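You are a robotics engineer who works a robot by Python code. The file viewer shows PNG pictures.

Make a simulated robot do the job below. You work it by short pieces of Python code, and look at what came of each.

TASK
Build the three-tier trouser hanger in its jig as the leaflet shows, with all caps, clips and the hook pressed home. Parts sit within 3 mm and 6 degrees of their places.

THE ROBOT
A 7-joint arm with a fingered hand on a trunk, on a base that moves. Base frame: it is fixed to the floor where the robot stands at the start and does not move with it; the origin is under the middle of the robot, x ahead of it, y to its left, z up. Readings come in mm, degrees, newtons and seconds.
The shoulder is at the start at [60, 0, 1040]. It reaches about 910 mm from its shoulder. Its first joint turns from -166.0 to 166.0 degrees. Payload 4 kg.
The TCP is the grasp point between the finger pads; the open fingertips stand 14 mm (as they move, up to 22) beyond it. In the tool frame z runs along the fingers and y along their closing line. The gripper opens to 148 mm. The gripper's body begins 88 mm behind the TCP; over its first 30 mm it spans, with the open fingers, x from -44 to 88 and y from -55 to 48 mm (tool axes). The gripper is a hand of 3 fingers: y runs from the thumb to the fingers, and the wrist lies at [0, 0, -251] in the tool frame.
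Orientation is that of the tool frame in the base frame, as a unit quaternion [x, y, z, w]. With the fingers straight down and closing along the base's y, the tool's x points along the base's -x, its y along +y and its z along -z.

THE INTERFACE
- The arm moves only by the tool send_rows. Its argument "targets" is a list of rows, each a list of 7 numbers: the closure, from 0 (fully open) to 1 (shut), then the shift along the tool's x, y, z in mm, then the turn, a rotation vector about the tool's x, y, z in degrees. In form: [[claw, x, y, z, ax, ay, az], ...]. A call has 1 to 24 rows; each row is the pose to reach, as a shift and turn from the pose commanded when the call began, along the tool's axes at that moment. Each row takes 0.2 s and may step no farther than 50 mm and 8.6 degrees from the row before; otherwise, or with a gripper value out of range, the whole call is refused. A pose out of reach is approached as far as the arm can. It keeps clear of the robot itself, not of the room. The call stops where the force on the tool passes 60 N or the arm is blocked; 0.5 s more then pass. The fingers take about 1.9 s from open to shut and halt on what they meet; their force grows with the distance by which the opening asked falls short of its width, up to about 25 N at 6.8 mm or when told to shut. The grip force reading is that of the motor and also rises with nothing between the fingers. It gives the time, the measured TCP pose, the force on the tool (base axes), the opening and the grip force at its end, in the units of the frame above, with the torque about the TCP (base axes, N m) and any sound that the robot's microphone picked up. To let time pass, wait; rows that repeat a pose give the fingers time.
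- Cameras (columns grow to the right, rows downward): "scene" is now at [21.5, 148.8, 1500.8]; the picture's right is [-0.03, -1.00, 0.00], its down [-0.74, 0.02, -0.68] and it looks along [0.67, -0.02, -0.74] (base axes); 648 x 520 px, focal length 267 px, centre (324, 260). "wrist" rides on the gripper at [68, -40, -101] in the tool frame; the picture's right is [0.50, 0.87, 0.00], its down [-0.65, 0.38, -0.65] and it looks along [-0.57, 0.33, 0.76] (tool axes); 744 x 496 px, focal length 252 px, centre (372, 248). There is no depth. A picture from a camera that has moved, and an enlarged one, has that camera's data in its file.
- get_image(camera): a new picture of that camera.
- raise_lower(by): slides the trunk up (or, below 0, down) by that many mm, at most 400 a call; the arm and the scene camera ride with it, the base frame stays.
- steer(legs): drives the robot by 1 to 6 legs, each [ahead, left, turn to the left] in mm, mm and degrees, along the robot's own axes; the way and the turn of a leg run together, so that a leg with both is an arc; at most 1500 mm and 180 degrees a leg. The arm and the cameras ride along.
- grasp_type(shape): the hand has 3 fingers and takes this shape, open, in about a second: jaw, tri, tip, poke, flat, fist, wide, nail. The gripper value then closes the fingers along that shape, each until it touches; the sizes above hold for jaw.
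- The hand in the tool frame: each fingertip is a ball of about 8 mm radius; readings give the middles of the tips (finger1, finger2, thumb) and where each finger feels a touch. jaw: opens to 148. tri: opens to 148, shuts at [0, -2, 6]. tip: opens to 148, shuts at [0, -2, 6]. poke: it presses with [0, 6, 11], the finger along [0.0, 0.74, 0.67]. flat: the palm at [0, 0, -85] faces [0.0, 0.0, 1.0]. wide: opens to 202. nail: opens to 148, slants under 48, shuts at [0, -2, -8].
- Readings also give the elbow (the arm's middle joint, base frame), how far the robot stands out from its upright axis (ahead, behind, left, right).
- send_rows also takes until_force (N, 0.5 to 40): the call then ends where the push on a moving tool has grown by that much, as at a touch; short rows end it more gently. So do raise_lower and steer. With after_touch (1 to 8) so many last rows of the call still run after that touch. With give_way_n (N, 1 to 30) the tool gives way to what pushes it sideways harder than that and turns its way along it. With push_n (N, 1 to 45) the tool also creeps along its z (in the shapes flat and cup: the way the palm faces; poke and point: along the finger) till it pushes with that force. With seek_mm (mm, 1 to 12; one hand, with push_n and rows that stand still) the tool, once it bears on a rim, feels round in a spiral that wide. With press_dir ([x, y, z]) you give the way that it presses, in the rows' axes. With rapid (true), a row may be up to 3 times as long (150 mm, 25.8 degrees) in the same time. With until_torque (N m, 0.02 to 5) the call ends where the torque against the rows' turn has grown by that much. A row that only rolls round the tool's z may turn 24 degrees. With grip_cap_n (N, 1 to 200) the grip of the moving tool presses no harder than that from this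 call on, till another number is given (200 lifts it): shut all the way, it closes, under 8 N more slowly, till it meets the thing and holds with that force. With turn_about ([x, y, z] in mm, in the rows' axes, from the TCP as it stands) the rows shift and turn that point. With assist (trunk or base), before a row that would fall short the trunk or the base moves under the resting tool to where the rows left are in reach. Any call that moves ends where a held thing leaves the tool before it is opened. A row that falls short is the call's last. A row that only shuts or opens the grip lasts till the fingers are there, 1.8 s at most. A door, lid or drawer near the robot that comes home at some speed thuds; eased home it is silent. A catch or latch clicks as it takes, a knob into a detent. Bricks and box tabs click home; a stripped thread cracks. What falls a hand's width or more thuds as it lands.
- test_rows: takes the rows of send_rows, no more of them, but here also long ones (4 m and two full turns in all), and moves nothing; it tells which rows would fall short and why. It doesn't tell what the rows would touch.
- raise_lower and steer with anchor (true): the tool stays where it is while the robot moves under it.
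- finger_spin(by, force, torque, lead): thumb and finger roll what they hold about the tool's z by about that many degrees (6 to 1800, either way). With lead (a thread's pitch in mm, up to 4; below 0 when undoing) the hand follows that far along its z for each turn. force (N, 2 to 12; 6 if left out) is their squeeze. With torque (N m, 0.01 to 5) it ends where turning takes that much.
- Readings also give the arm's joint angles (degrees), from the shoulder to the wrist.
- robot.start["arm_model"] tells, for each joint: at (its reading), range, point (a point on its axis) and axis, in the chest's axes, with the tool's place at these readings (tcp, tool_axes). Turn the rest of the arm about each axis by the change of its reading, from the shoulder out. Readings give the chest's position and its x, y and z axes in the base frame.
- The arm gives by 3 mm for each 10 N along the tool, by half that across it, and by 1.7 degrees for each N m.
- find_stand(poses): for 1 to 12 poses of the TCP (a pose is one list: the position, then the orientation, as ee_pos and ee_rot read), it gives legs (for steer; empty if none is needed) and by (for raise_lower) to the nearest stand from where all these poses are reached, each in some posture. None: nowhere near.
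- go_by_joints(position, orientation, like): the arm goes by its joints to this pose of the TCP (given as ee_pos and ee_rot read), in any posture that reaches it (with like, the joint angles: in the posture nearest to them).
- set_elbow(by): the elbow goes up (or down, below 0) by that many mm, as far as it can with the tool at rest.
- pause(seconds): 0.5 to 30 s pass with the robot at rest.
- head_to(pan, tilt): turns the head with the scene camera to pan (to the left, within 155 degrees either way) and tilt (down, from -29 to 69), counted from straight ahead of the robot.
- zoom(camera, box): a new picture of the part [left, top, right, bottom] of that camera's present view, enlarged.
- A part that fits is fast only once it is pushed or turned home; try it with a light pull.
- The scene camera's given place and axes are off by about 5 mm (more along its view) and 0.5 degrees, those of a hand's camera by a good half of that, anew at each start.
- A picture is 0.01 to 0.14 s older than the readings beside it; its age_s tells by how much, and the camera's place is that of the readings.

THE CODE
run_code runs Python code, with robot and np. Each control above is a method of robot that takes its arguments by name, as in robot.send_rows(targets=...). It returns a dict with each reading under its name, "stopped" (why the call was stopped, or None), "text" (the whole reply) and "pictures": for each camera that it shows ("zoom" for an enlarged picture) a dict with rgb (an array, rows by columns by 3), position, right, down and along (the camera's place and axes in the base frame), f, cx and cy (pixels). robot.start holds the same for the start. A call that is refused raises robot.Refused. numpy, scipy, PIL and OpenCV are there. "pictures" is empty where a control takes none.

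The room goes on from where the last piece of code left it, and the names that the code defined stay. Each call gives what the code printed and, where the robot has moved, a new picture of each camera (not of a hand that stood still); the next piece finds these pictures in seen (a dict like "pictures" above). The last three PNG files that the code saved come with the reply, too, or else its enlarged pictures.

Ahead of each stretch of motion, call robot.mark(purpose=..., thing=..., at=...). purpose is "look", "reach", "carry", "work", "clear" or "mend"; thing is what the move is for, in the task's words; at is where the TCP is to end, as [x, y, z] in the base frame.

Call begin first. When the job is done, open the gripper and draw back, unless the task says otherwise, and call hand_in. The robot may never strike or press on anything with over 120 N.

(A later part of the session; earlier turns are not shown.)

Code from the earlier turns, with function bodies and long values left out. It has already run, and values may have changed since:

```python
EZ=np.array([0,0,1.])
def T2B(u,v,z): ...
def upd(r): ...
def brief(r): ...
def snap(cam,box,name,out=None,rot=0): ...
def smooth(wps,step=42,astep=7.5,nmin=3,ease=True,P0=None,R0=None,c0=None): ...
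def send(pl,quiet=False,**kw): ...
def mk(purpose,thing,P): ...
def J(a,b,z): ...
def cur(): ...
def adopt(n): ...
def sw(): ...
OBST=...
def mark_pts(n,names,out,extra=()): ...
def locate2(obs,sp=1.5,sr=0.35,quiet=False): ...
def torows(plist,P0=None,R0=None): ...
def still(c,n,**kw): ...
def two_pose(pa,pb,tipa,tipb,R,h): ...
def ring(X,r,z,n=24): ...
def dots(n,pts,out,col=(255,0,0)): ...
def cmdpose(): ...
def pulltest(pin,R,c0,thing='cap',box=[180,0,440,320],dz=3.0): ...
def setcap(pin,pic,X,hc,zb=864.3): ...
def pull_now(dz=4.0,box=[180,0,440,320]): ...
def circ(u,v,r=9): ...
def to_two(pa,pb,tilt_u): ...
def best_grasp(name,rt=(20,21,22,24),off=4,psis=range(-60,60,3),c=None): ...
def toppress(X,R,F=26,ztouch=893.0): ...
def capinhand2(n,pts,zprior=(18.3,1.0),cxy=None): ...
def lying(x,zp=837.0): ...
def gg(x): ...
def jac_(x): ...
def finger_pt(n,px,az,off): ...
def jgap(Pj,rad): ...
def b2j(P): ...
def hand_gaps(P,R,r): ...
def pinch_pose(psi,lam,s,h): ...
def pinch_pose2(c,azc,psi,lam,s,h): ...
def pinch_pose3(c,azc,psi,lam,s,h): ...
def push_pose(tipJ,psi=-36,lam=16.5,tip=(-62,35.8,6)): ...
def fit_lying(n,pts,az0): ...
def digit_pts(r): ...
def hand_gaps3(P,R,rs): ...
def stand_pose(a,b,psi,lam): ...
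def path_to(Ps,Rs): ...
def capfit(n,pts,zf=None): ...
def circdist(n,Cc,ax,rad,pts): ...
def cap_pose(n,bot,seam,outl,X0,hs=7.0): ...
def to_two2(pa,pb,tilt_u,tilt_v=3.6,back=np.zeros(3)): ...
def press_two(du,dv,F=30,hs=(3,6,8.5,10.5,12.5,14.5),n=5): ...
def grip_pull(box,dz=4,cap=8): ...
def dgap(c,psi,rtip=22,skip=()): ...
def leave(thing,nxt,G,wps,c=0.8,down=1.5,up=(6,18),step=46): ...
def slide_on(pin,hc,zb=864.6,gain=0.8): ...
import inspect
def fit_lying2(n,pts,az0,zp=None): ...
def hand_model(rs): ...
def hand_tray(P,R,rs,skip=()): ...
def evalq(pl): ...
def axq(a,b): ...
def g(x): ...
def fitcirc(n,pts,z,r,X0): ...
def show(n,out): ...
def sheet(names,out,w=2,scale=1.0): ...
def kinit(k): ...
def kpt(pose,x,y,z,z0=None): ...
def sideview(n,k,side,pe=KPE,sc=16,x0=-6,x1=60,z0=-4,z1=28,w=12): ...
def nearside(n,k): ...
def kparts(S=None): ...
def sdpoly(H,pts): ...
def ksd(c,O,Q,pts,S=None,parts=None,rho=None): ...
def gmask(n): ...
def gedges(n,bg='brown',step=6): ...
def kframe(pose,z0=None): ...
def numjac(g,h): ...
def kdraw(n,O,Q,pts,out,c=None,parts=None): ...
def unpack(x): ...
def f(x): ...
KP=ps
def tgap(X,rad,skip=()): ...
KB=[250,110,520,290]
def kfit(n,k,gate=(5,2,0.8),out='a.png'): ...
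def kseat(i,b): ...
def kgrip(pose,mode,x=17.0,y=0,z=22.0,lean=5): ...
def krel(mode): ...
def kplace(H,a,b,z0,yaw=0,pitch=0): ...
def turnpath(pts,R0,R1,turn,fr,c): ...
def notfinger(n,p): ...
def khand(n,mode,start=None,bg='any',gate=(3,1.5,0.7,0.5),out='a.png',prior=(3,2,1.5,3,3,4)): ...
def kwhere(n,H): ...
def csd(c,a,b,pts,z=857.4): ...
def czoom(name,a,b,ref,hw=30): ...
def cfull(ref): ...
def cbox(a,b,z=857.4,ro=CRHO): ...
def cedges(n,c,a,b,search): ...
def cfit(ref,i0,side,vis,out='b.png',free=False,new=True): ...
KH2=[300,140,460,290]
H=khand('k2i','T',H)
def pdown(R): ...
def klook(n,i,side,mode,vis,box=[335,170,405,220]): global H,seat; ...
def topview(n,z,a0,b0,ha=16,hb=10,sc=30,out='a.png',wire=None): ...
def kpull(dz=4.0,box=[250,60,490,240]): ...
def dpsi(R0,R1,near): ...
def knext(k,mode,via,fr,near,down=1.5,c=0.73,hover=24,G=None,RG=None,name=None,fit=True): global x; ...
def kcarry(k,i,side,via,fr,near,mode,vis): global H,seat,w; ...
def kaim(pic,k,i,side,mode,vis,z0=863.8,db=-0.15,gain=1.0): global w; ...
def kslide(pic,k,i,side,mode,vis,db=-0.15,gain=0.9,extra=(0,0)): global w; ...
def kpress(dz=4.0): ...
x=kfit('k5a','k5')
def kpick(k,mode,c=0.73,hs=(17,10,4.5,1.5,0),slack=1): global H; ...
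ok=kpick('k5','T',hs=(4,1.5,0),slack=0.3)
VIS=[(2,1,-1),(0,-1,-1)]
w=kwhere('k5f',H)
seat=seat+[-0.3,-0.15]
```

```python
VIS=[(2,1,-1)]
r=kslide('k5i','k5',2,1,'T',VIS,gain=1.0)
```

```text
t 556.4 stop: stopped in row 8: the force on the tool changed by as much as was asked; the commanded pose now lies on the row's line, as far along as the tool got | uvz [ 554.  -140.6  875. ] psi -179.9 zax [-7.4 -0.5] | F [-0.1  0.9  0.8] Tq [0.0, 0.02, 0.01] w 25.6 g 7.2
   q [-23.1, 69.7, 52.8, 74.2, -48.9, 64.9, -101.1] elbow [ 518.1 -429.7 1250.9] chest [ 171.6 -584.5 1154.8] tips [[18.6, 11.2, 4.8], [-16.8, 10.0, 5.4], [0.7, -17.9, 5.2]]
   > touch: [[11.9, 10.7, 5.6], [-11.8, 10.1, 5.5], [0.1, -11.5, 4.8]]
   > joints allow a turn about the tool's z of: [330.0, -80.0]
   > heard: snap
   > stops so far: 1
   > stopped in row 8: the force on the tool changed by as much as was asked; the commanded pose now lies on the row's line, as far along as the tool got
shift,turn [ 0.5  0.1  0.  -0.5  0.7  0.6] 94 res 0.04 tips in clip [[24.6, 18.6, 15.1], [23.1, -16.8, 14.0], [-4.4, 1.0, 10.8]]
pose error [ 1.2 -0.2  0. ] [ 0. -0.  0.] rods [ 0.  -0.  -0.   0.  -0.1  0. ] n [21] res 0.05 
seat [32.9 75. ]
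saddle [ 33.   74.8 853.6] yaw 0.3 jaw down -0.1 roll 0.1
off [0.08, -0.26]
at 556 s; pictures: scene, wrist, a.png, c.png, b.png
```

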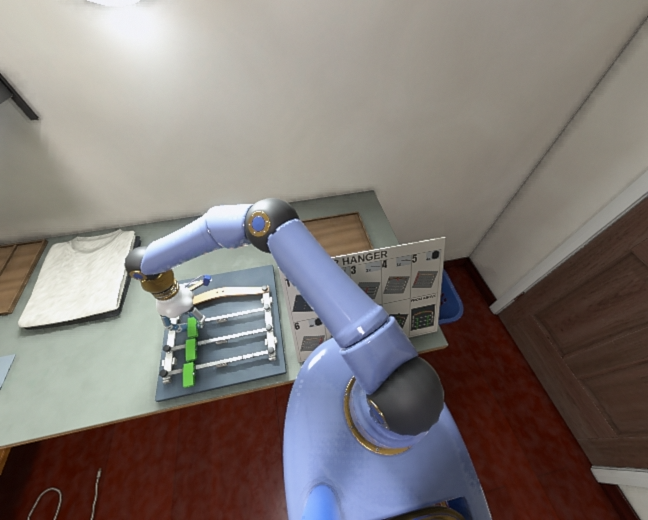

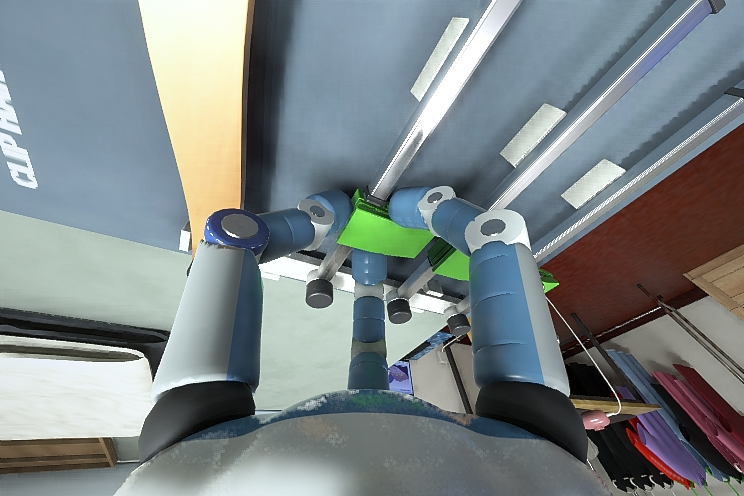

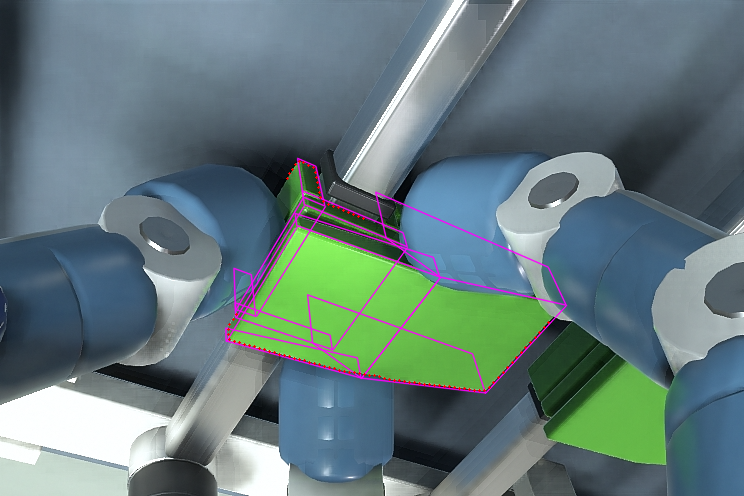

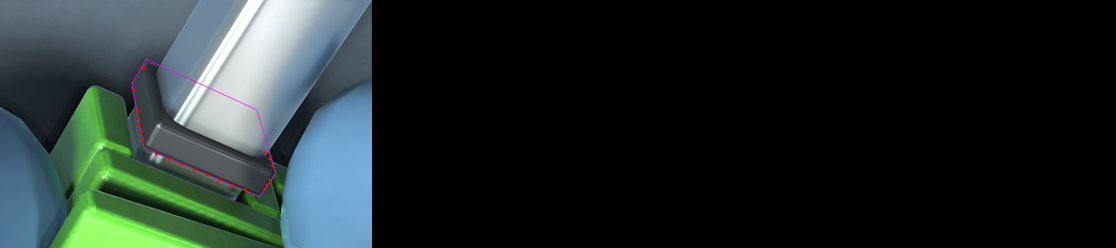

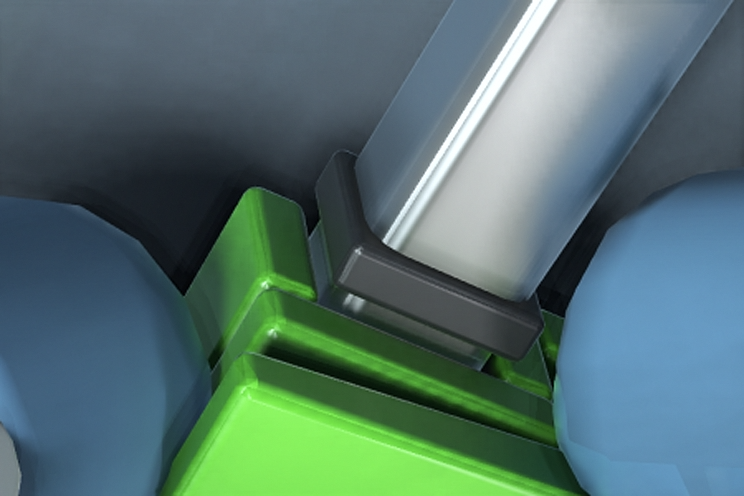

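```python
r=kpress(4.5)
snap('wrist',[335,170,405,220],'k5m','b.png')
G,RG=kgrip(KP['k1'],'F',x=11,y=-3.5,z=23.9)
print(hand_tray(G-EZ*2.7,RG,[27.7]*3,('k1',)),hand_tray(G-EZ*2.7,RG,[27.7]*3))
```

```text
t 557.3 stop: None | uvz [ 553.2 -140.2  871.8] psi -179.9 zax [-7.4 -0.5] | F [ 0.  -0.3  8.4] Tq [-0.02, 0.0, 0.01] w 26.7 g 13.0
   q [-23.2, 70.0, 52.7, 74.0, -49.0, 64.7, -101.2] elbow [ 519.2 -431.  1251.4] chest [ 172.1 -585.9 1155.5] tips [[16.7, 9.6, 4.1], [-16.8, 10.0, 5.4], [0.3, -16.2, 4.2]]
   > mean force: [0.11, -0.17, 5.93]
   > touch: [[12.0, 9.7, 4.6], [-11.6, 10.4, 4.8], [0.2, -10.7, 4.9]]
   > joints allow a turn about the tool's z of: [330.0, -80.0]
   > stops so far: 1
t 558.2 stop: None | uvz [ 554.2 -141.3  877.2] psi -179.8 zax [-7.3 -0.6] | F [ 0.7  0.2 -3. ] Tq [0.03, 0.0, -0.05] w 26.1 g 12.7
   q [-23.1, 69.4, 52.9, 74.3, -48.7, 65.0, -101.1] elbow [ 518.5 -430.6 1253.9] chest [ 172.6 -584.5 1155.5] tips [[17.8, 9.4, 5.1], [-16.8, 10.0, 5.4], [-0.4, -16.6, 5.4]]
   > touch: [[11.7, 9.8, 4.8], [-11.6, 10.0, 5.5], [0.9, -11.6, 5.0]]
   > joints allow a turn about the tool's z of: [330.0, -80.0]
   > stops so far: 1
{'f1': (29.6, 'rimL'), 'f2': (0.9, 'rimL'), 'th': (34.6, 'k3'), 'palm': (94.8, 'plate')} {'f1': (7.6, 'k1'), 'f2': (-0.8, 'k1'), 'th': (6.2, 'k1'), 'palm': (89.2, 'k1')}
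at 558 s; pictures: scene, wrist, a.png, b.png
```

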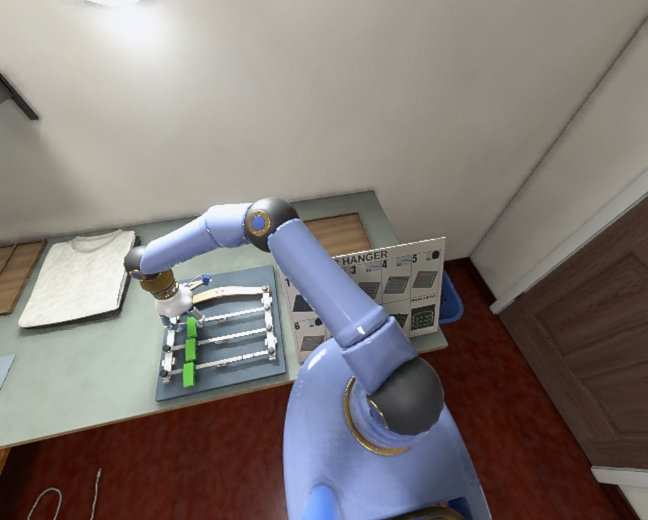

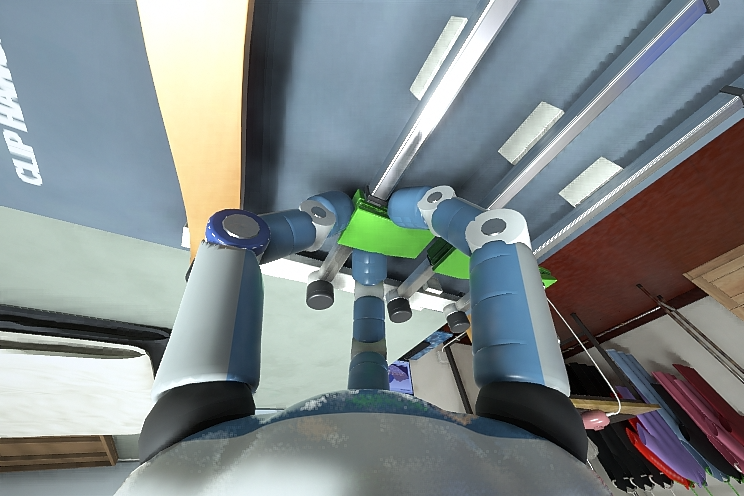

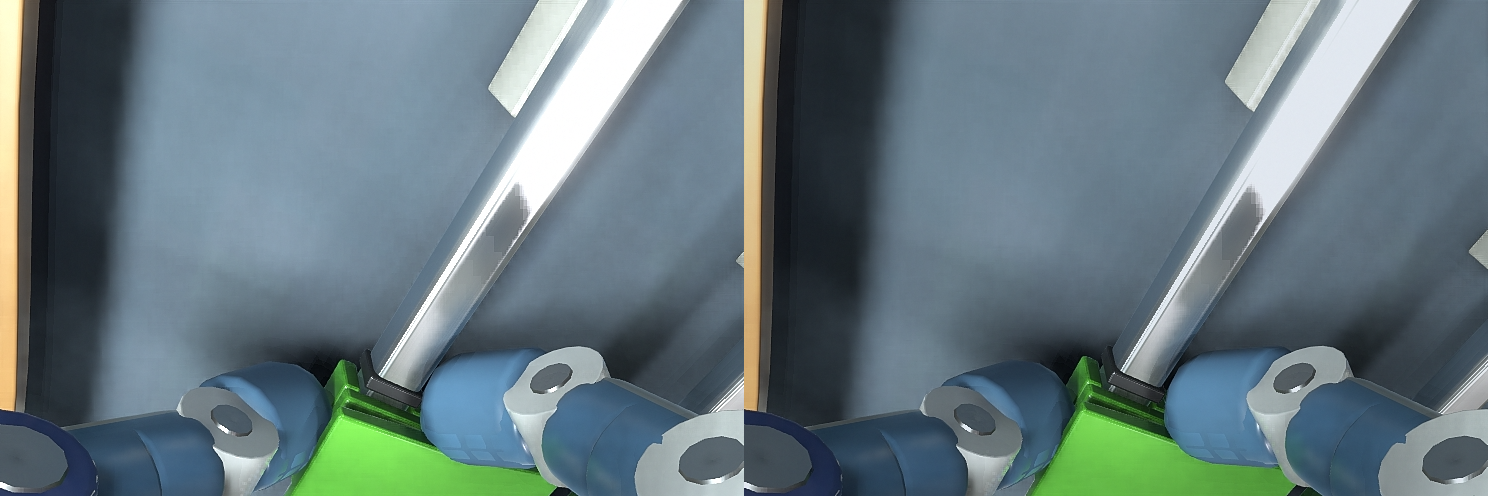

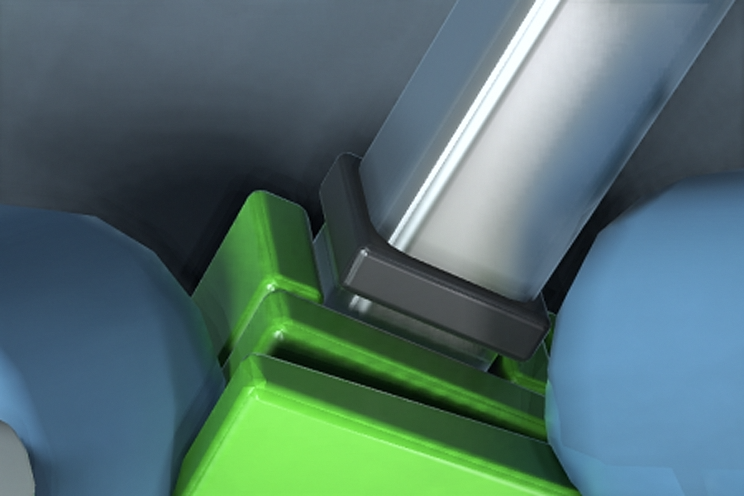

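```python
G,RG=kgrip(KP['k1'],'F',x=11,y=-3.0,z=24.2)
r=knext('k1','F',[T2B(590,-190,914),T2B(720,-370,900)],[0.2,0.8],-46,down=3.0,hover=21,G=G,RG=RG)
```

```text
rows 14 leaf gaps [ 93.  78. 113. 124. 139.] end swivel -35 end q [ 11.  61.  41.  84. -50.  48. -87.] margins [141.  48.  93.  57. 114.  48.  71.] OK
rows 11 leaf gaps [114.  90. 112. 123. 138.] end swivel -35 end q [ 11.  61.  41.  84. -49.  48. -88.] margins [144.  53.  93.  56. 115.  50.  73.] OK
t 563.4 stop: None | uvz [ 776.2 -442.8  869.8] psi 134.0 zax [4.9 0.8] | F [ 0.2  0.4 -0.2] Tq [0.02, 0.02, 0.01] w 39.8 g 0.0
   q [10.4, 60.3, 39.9, 83.9, -48.4, 48.2, -88.1] elbow [ 538.5 -615.5 1296.7] chest [ 173.  -586.1 1153.3] tips [[23.9, 13.8, 7.5], [-23.5, 14.5, 5.5], [0.4, -28.8, 5.7]]
   > joints allow a turn about the tool's z of: [330.0, -90.0]
   > stops so far: 1
   swivel -34 leaf gaps [121.  93. 158. 201. 218.]
k1 was [ 763.8 -441.5   14. ] now [ 762.1 -441.2   14. ] 40 res 0.05046285475291917
at 563 s; pictures: scene, wrist, a.png
```

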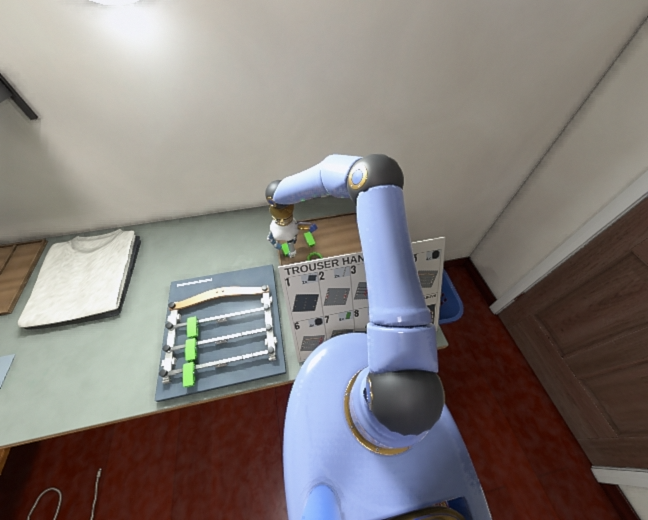

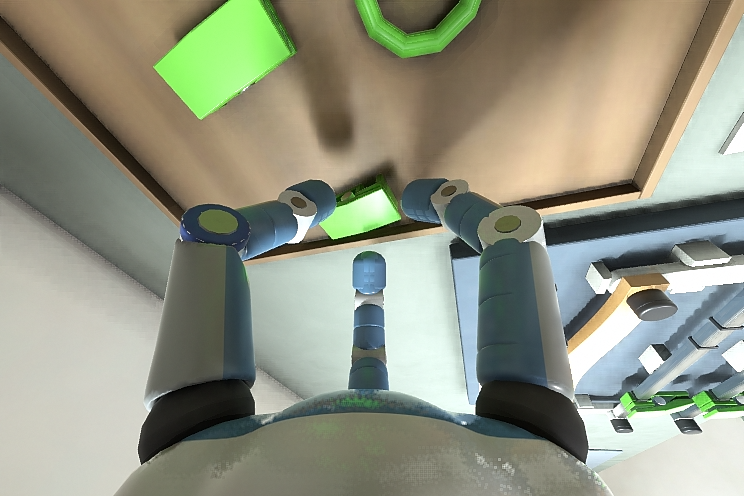

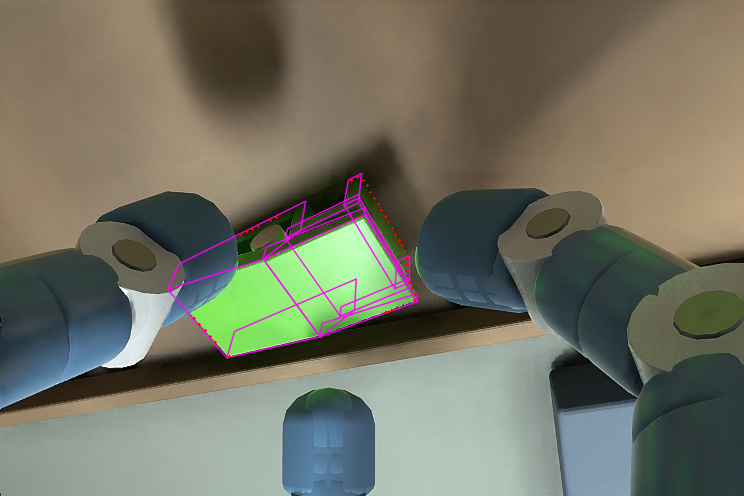

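```python
adopt('k1a');x0_=x.copy()
G,RG=kgrip(x,'F',x=12,y=-2.6,z=24.3);mk('reach','clip',kgrip(x,'F',x=17.5,y=-8)[0])
r=send([(0.73,G+EZ*h,RG) for h in (15,8,3.5,1,0)],until_force=2.5)
if cur()[0][2]<G[2]+1.8:
    r=send([(0.73,kgrip(x,'F',x=12,y=y_,z=z_)[0],RG) for y_,z_ in ((-5,24),(-8,23.3),(-11,22.6),(-13,22.3))],until_force=4)
    a_=np.radians(x0_[2]);KP['k1']=x0_+[8*np.sin(a_),-8*np.cos(a_),2]
snap('wrist',KB,'k1a');x=kfit('k1a','k1')
```

```text
t 565.0 stop: None | uvz [ 776.6 -441.4  848.4] psi 134.0 zax [4.9 0.8] | F [ 0.  -0.3 -0.6] Tq [-0.01, -0.02, -0.01] w 39.8 g 0.1
   q [9.3, 62.5, 38.4, 83.2, -49.5, 46.3, -87.3] elbow [ 544.3 -611.2 1284.1] chest [ 173.1 -586.1 1153.3] tips [[23.9, 13.8, 7.5], [-23.5, 14.5, 5.5], [0.4, -28.8, 5.7]]
   > joints allow a turn about the tool's z of: [330.0, -90.0]
   > stops so far: 1
t 566.2 stop: None | uvz [ 775.2 -449.6  845.6] psi 133.9 zax [5.1 1.3] | F [-1.1 -0.4  0.1] Tq [-0.02, 0.02, -0.01] w 39.8 g 0.0
   q [10.7, 62.6, 38.5, 83.9, -49.5, 45.4, -88.3] elbow [ 543.7 -620.5 1283.8] chest [ 173.  -586.1 1153.3] tips [[23.9, 13.8, 7.5], [-23.5, 14.5, 5.5], [0.4, -28.8, 5.7]]
   > joints allow a turn about the tool's z of: [330.0, -90.0]
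   > stops so far: 1
k1 was [ 764. -449.   16.] now [ 764.8 -449.3   14.9] 56 res 0.12109391130990649
at 566 s; pictures: scene, wrist, a.png
```

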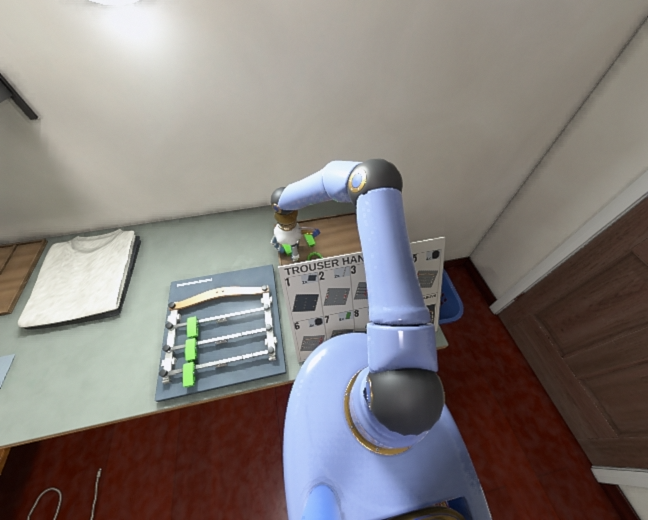

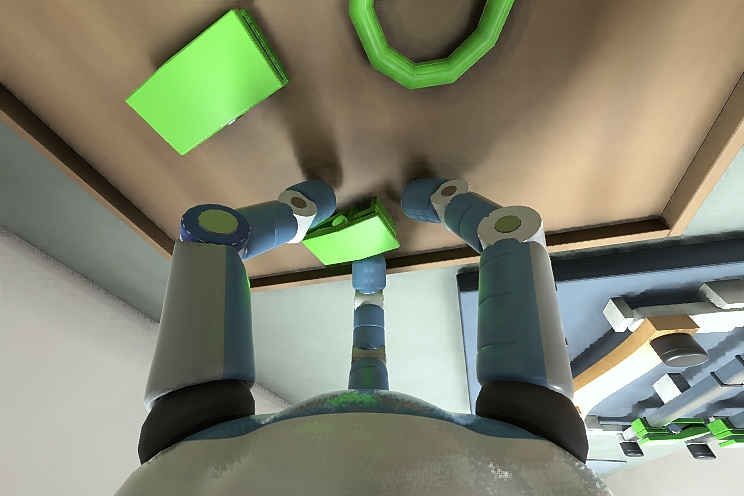

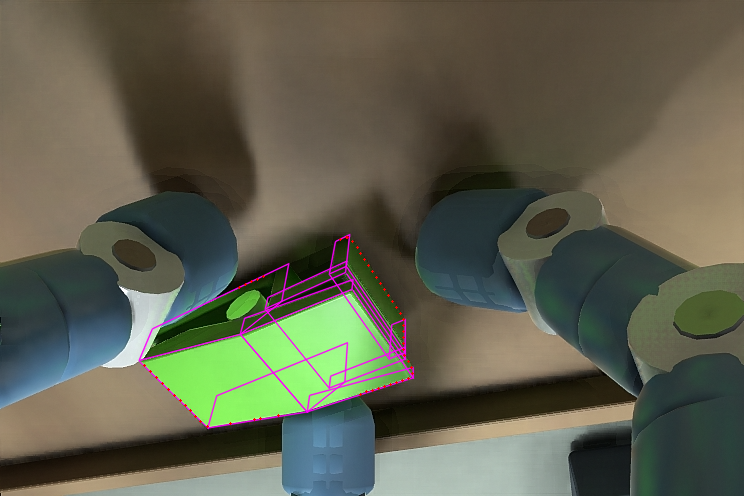

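```python
def kclose(k,mode):
    global H
    r=still(1,2,grip_cap_n=7)
    if r['grasp_force']<4.5: r=upd(robot.pause(seconds=0.6));brief(r)
    snap('wrist',KH2,k+'e');H=khand(k+'e',mode,out='a.png')
snap('wrist',[110,0,310,160],'k3_v6');snap('wrist',[330,0,530,110],'hook_v8')
P,R=adopt('k1a');G,RG=kgrip(x,'F',x=17.5,y=-1.0);print(hand_tray(G-EZ*2.7,RG,[27.7]*3,('k1',)))
r=send([(0.73,kgrip(x,'F',x=13.5,y=-2.2)[0],RG),(0.73,G,RG)],quiet=True)
KH2=[280,140,440,290]
kclose('k1','F')
```

```text
{'f1': (33.4, 'rimL'), 'f2': (1.9, 'rimL'), 'th': (29.3, 'k3'), 'palm': (94.7, 'plate')}
t 568.2 stop: None | uvz [ 781.5 -443.6  845.1] psi 134.9 zax [4.4 1.6] | F [-0.5  0.2  0.1] Tq [0.02, 0.02, -0.02] w 25.7 g 6.1
   q [10.0, 64.0, 39.1, 81.1, -49.0, 47.2, -90.3] elbow [ 547.2 -614.4 1277.3] chest [ 173.  -586.1 1153.3] tips [[16.7, 9.9, 5.1], [-18.7, 9.9, 6.1], [-0.9, -20.3, 5.5]]
   > mean force: [0.14, -0.26, 0.45]
   > touch: [[12.0, 6.9, 5.4], [-15.4, 5.9, 5.6], [-2.9, -15.2, 5.6]]
   > joints allow a turn about the tool's z of: [330.0, -90.0]
   > stops so far: 1
shift,turn [ 1.3 -0.1  1.8  1.8  1.1  0.8] 79 res 0.04 tips in clip [[-3.7, 0.5, 10.3], [27.1, 17.9, 12.0], [26.3, -17.1, 13.6]]
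at 568 s; pictures: scene, wrist, a.png
```

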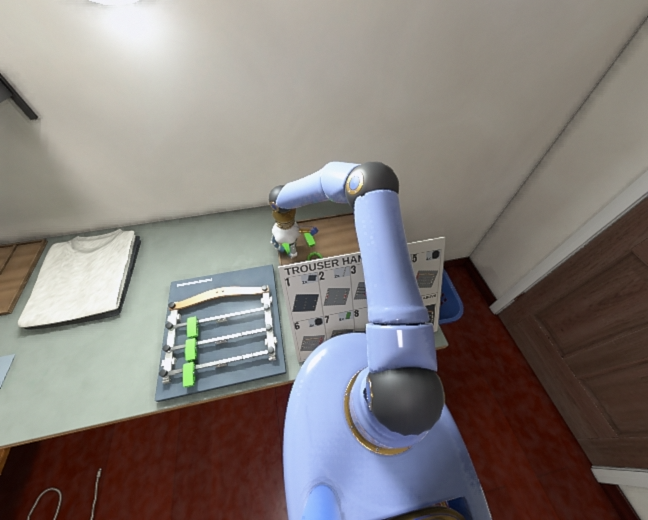

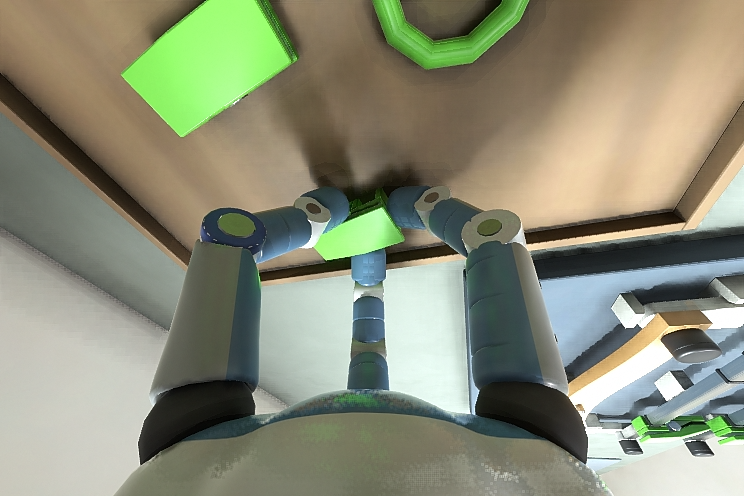

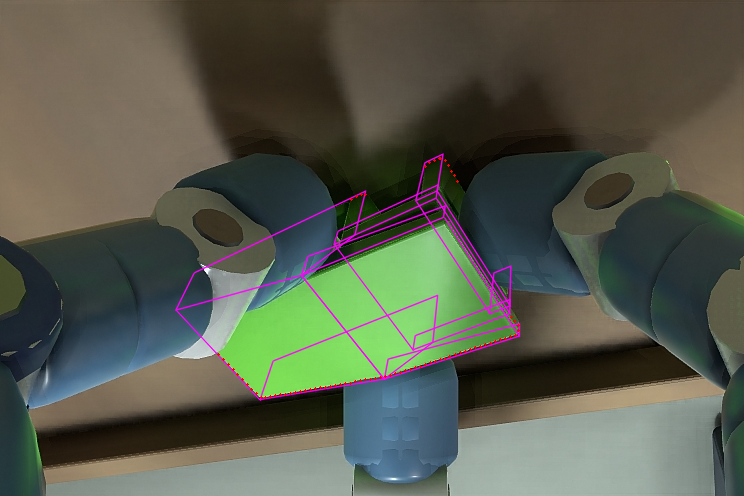

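```python
del OBST['k1']
VIS=[(0,-1,-1),(1,-1,-1),(1,-1,1),(2,-1,-1),(2,-1,1)]
kcarry('k1',0,-1,[T2B(765,-415,892),T2B(660,-320,915),T2B(510,-288,914)],[0.12,0.45,0.85],-194,'F',VIS)
```

```text
Traceback (most recent call last):
  File "code312", line 3, in <module>
    kcarry('k1',0,-1,[T2B(765,-415,892),T2B(660,-320,915),T2B(510,-288,914)],[0.12,0.45,0.85],-194,'F',VIS)
    ~~~~~~^^^^^^^^^^^^^^^^^^^^^^^^^^^^^^^^^^^^^^^^^^^^^^^^^^^^^^^^^^^^^^^^^^^^^^^^^^^^^^^^^^^^^^^^^^^^^^^^^
  File "code298", line 7, in kcarry
    pl=pre+smooth(wps,step=38,astep=8.2,P0=pre[-1][1],R0=R,c0=1)
           ~~~~~~^^^^^^^^^^^^^^^^^^^^^^^^^^^^^^^^^^^^^^^^^^^^^^^
  File "code18", line 34, in smooth
    if n>200: raise Exception('no path')
              ^^^^^^^^^^^^^^^^^^^^^^^^^^
Exception: no path
at 568 s; pictures: none, as the robot has not moved
```

```python
src=inspect.getsource(smooth).replace("if dd.max()<=min(49,step*1.2) and np.linalg.norm(np.diff(rv,axis=0),axis=1).max()<=8.5: break",
 "ms=[R0]+list(RR.as_matrix());da=max(np.degrees(Rot.from_matrix(a.T@b).magnitude()) for a,b in zip(ms[:-1],ms[1:]))\n        if dd.max()<=min(49,step*1.2) and da<=8.25: break")
exec(src)
kcarry('k1',0,-1,[T2B(765,-415,892),T2B(660,-320,915),T2B(510,-288,914)],[0.12,0.45,0.85],-194,'F',VIS)
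```

```text
rows 28 leaf gaps [105.  82.  77.  87.  53.] end swivel -4 end q [-45.  31.   7. 127.   6.  25. 106.] margins [119.  54. 107.  20. 115.  64.  66.] OK
t 574.8 stop: None | uvz [ 426.4 -292.3  891.1] psi -60.7 zax [-7.2  1.9] | F [0.2 0.1 0.5] Tq [0.01, -0.0, 0.02] w 27.3 g 5.1
   q [-44.4, 31.3, 8.1, 126.5, 6.0, 25.5, 106.6] elbow [ 374.2 -437.3 1422. ] chest [ 172.5 -586.  1154.3] tips [[16.7, 9.9, 5.1], [-19.2, 10.9, 5.9], [0.6, -19.6, 5.1]]
   > touch: [[11.5, 7.2, 5.5], [-15.6, 5.0, 6.0], [-3.5, -14.9, 4.9]]
   > joints allow a turn about the tool's z of: [120.0, -340.0]
   > stops so far: 1
   swivel -4 leaf gaps [237. 102.  79. 166.  74.]
shift,turn [ 0.2  0.5  0.2 -2.2 -1.3 -0.8] 87 res 0.04 tips in clip [[-3.9, -0.2, 10.5], [26.6, 18.6, 12.4], [24.7, -17.7, 12.8]]
pose error [ 0.1  0.  -0.7] [ 0.1  0.1 -0.2] rods [ 0.   0.4 -0.2 -0.4  0.2  0. ] n [25, 29, 29, 25, 24] res 0.05 
seat [-97.2 -74.6]
saddle [-96.2 -74.9 870.7] yaw -1.1 jaw down -2.4 roll -2.3
at 575 s; pictures: scene, wrist, a.png, b.png
```

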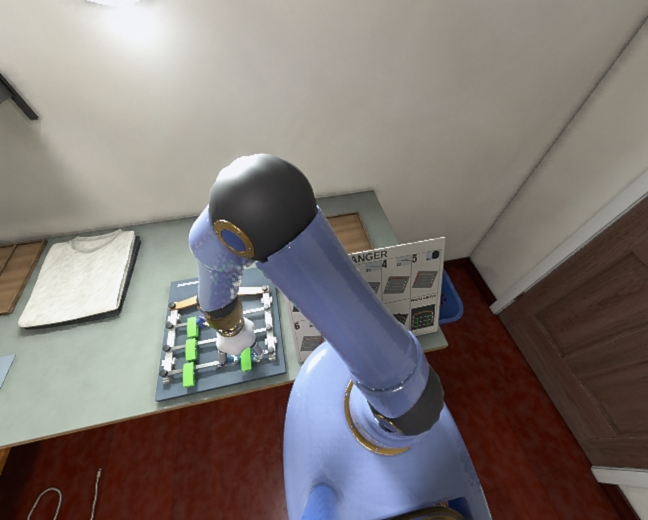

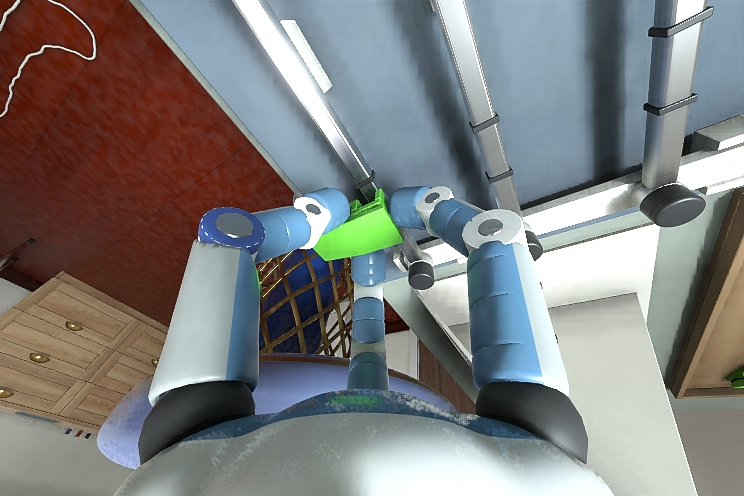

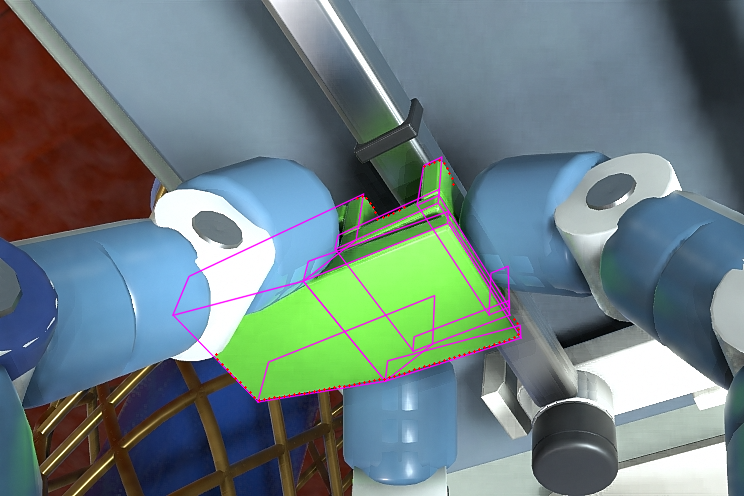

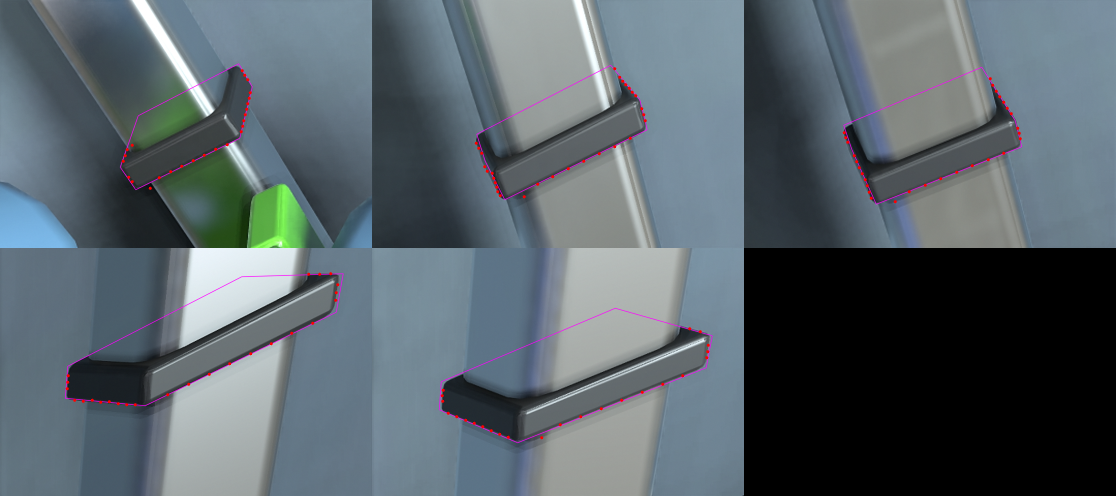

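```python
def kaim2(pic,k,i,side,mode,vis,z0=864.0,db=0.15):
    global w
    P,R=adopt(pic);T,RD=kplace(H,seat[0],seat[1]+db,z0)
    r=send([(1,T+EZ*a,RD) for a in (3,0.8,0)],until_force=3)
    w=klook(k+'i',i,side,mode,vis);topview(k+'iz',862.4,seat[0],seat[1]+(-12 if mode=='T' else 12),out='c.png');print('off',(w[:2]-seat).round(2).tolist())
kaim2('k1f','k1',0,-1,'F',VIS)
```

```text
t 575.7 stop: None | uvz [ 422.3 -291.5  883.6] psi -59.0 zax [-4.7 -0.6] | F [ 0.3 -0.2  0.2] Tq [-0.02, 0.02, 0.02] w 26.8 g 5.1
   q [-50.5, 32.1, 4.3, 126.3, 2.8, 24.8, 111.0] elbow [ 363.3 -422.9 1420.7] chest [ 172.4 -585.8 1154.3] tips [[17.2, 10.2, 6.2], [-18.4, 11.2, 6.2], [0.6, -19.6, 5.1]]
   > touch: [[12.1, 6.5, 6.2], [-15.2, 6.3, 6.3], [-2.8, -14.6, 5.0]]
   > joints allow a turn about the tool's z of: [120.0, -350.0]
   > stops so far: 1
shift,turn [-0.1  0.  -0.2 -0.4 -1.3  0.3] 89 res 0.04 tips in clip [[-4.4, -0.1, 10.1], [26.0, 18.4, 12.2], [24.7, -17.7, 12.7]]
pose error [ 0.2  0.4 -0.8] [ 0.1  0.1 -0.2] rods [ 0.   0.4 -0.3 -0.4  0.2  0. ] n [24, 30, 27, 25, 24] res 0.06 
seat [-97.2 -74.6]
saddle [-98.2 -74.4 863.5] yaw 0.6 jaw down -1.1 roll -0.4
off [-1.02, 0.23]
at 576 s; pictures: scene, wrist, a.png, b.png, c.png
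```

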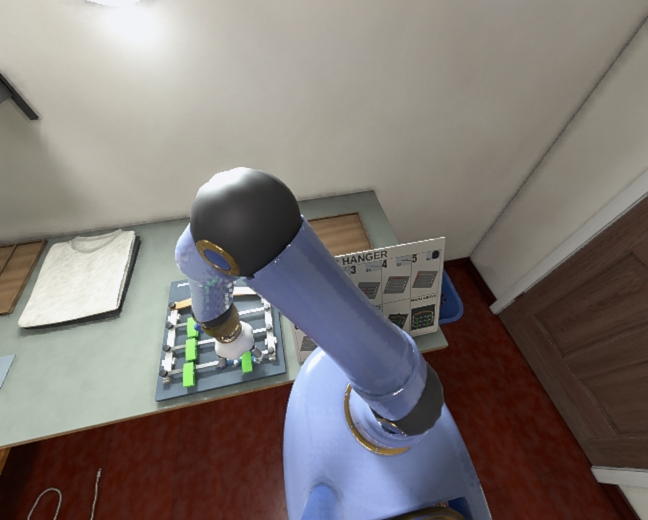

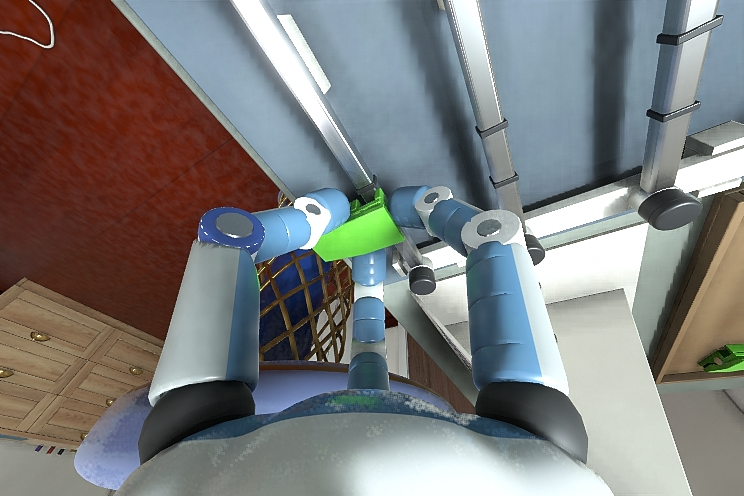

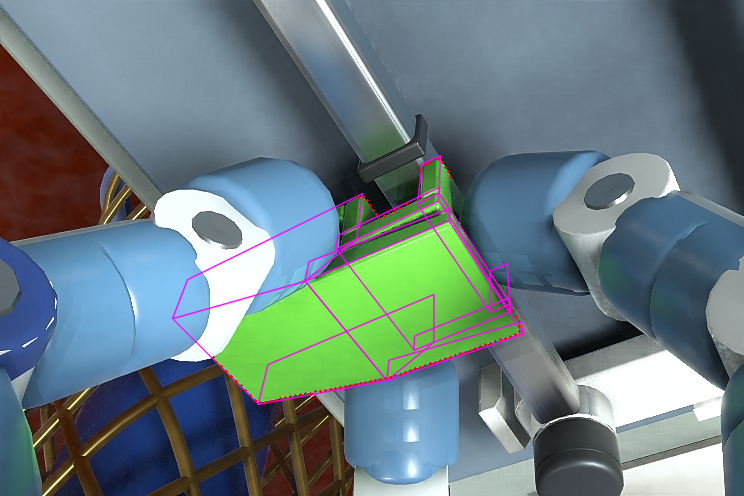

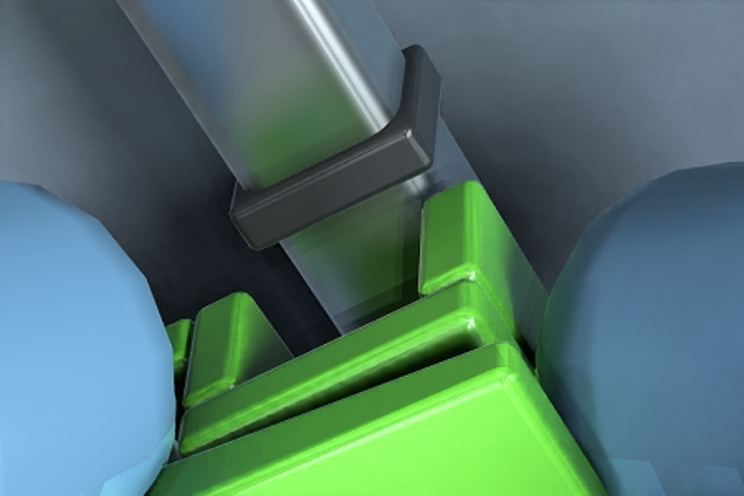

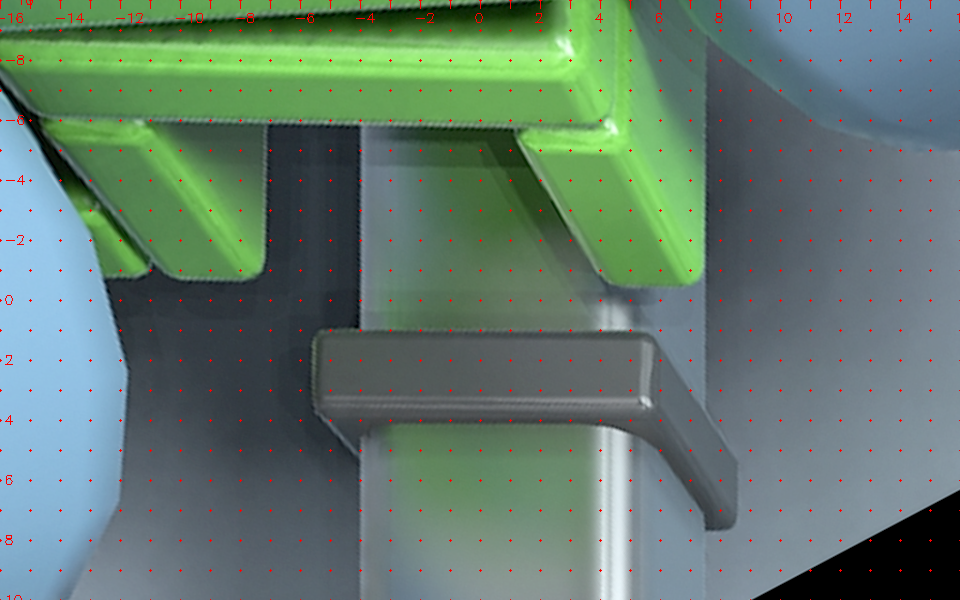

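```python
def kslide(pic,k,i,side,mode,vis,db=-0.15,gain=0.9,extra=(0,0)):
    global w
    P,R=adopt(pic);T=P+(J(seat[0]+extra[0],seat[1]+db+extra[1],w[2])-J(*w))*[gain,gain,0]
    zs=([w[2]-0.1] if np.linalg.norm(T-P)>0.7 else [])+[z for z in (862.8,861.5,860,857.5,855,853,851.5,850) if z<w[2]-0.3]
    r=send([(1,T+EZ*(z-w[2]),R) for z in zs],until_force=4)
    w=klook(k+'j',i,side,mode,vis);print('off',(w[:2]-seat).round(2).tolist());return r
r=kslide('k1i','k1',0,-1,'F',VIS,db=0.15,gain=1.0)
```

```text
t 578.2 stop: stopped in row 9: the force on the tool changed by as much as was asked; the commanded pose now lies on the row's line, as far along as the tool got | uvz [ 424.6 -292.2  873.9] psi -59.0 zax [-4.6 -0.5] | F [ 0.6 -0.6  2.6] Tq [-0.01, -0.01, -0.02] w 26.4 g 6.8
   q [-50.4, 33.9, 4.2, 125.9, 2.8, 23.4, 110.7] elbow [ 369.  -412.7 1416.2] chest [ 172.4 -586.  1154.3] tips [[15.5, 9.8, 4.3], [-18.2, 9.5, 6.0], [0.0, -19.7, 6.3]]
   > touch: [[10.8, 6.4, 6.2], [-15.5, 5.3, 5.7], [-2.9, -14.8, 5.5]]
   > joints allow a turn about the tool's z of: [120.0, -350.0]
   > heard: snap
   > stops so far: 1
   > stopped in row 9: the force on the tool changed by as much as was asked; the commanded pose now lies on the row's line, as far along as the tool got
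shift,turn [ 0.6  0.2  0.2  0.4  1.7 -0.8] 86 res 0.04 tips in clip [[-3.4, -0.1, 11.3], [25.8, 16.8, 12.4], [25.0, -17.6, 11.7]]
pose error [0.7 0.3 1.1] [ 0.1 -0.1 -0.3] rods [ 0.  -0.6 -0.1  0.8  0.  -0.3] n [23, 26, 20, 8, 9] res 0.10 
seat [-97.2 -75.6]
saddle [-96.7 -75.  854.1] yaw -0.3 jaw down 0.7 roll -0.1
off [0.45, 0.57]
at 578 s; pictures: scene, wrist, a.png, c.png, b.png
```

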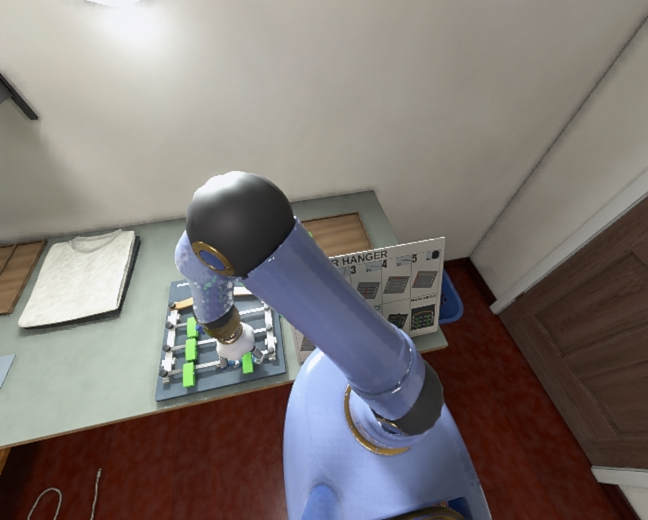

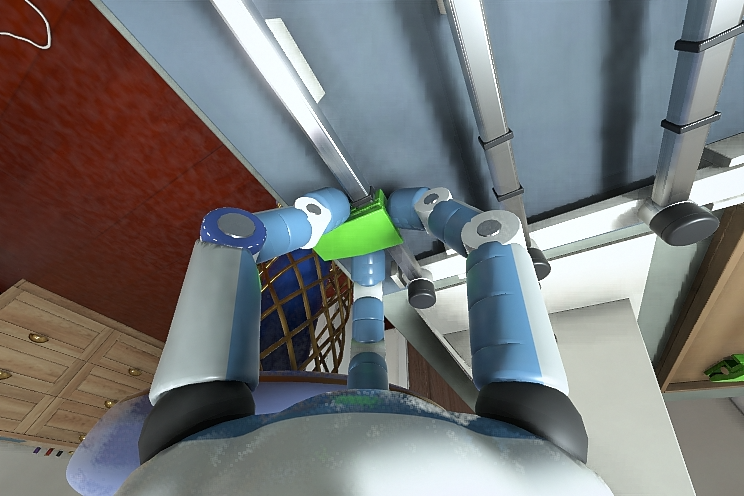

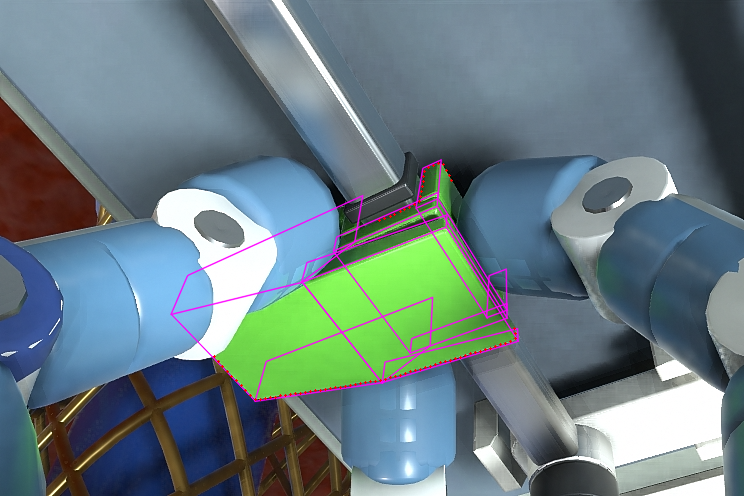

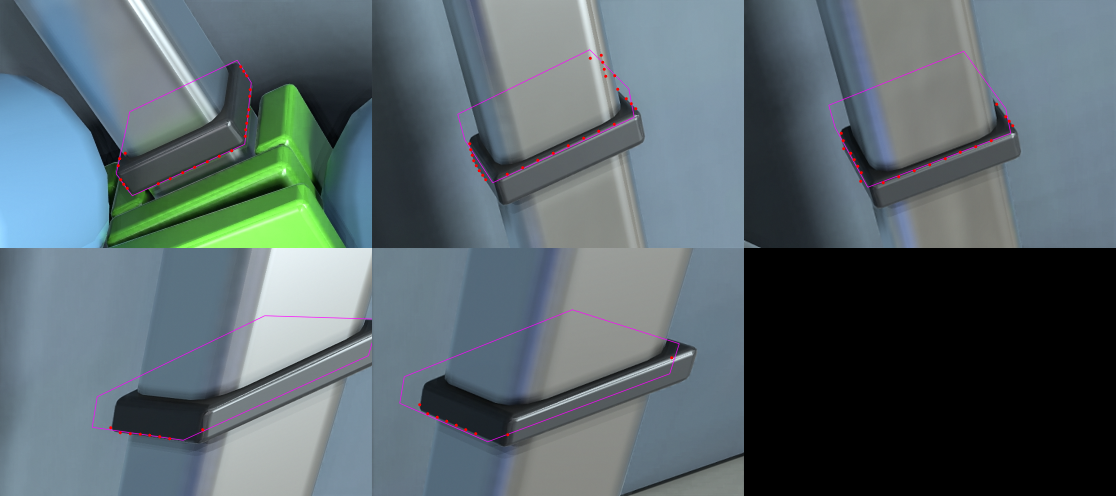

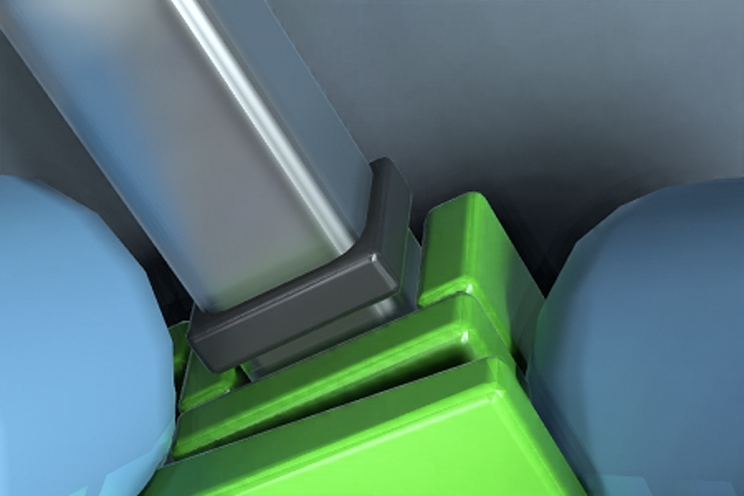

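```python
r=kpress(4.5)
snap('wrist',[335,170,405,220],'k1m','b.png')
KP['k3']=kfit('k3_v6','k3',out='c.png')
```

```text
t 579.2 stop: None | uvz [ 423.4 -292.2  872. ] psi -59.0 zax [-4.6 -0.5] | F [ 0.1 -0.5  5.4] Tq [-0.02, 0.07, 0.0] w 26.5 g 12.9
   q [-50.4, 34.2, 4.2, 125.8, 2.8, 23.2, 110.6] elbow [ 368.7 -414.  1413.9] chest [ 172.3 -586.1 1154.4] tips [[14.9, 9.4, 5.9], [-18.4, 10.3, 5.3], [-0.1, -19.0, 5.2]]
   > mean force: [0.28, -0.41, 5.01]
   > touch: [[10.2, 6.1, 5.1], [-15.7, 4.7, 4.7], [-3.1, -15.3, 5.2]]
   > joints allow a turn about the tool's z of: [120.0, -350.0]
   > stops so far: 1
t 580.8 stop: None | uvz [ 424.7 -291.4  875.5] psi -59.0 zax [-4.4 -0.6] | F [-0.1 -0.1 -1. ] Tq [-0.03, -0.02, -0.01] w 25.9 g 9.6
   q [-50.5, 33.5, 4.1, 125.8, 2.9, 23.9, 110.7] elbow [ 367.9 -413.7 1413.3] chest [ 172.4 -585.8 1154.3] tips [[16.5, 8.4, 4.5], [-18.4, 10.3, 5.3], [-0.6, -20.4, 4.9]]
   > touch: [[10.5, 6.8, 5.7], [-14.6, 5.8, 4.9], [-3.2, -15.5, 5.5]]
   > joints allow a turn about the tool's z of: [120.0, -350.0]
   > stops so far: 1
k3 was [ 844.7 -521.6 -168.5] now [ 844.9 -522.  -168.5] 166 res 0.25222278615461435
at 581 s; pictures: scene, wrist, a.png, b.png, c.png
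```

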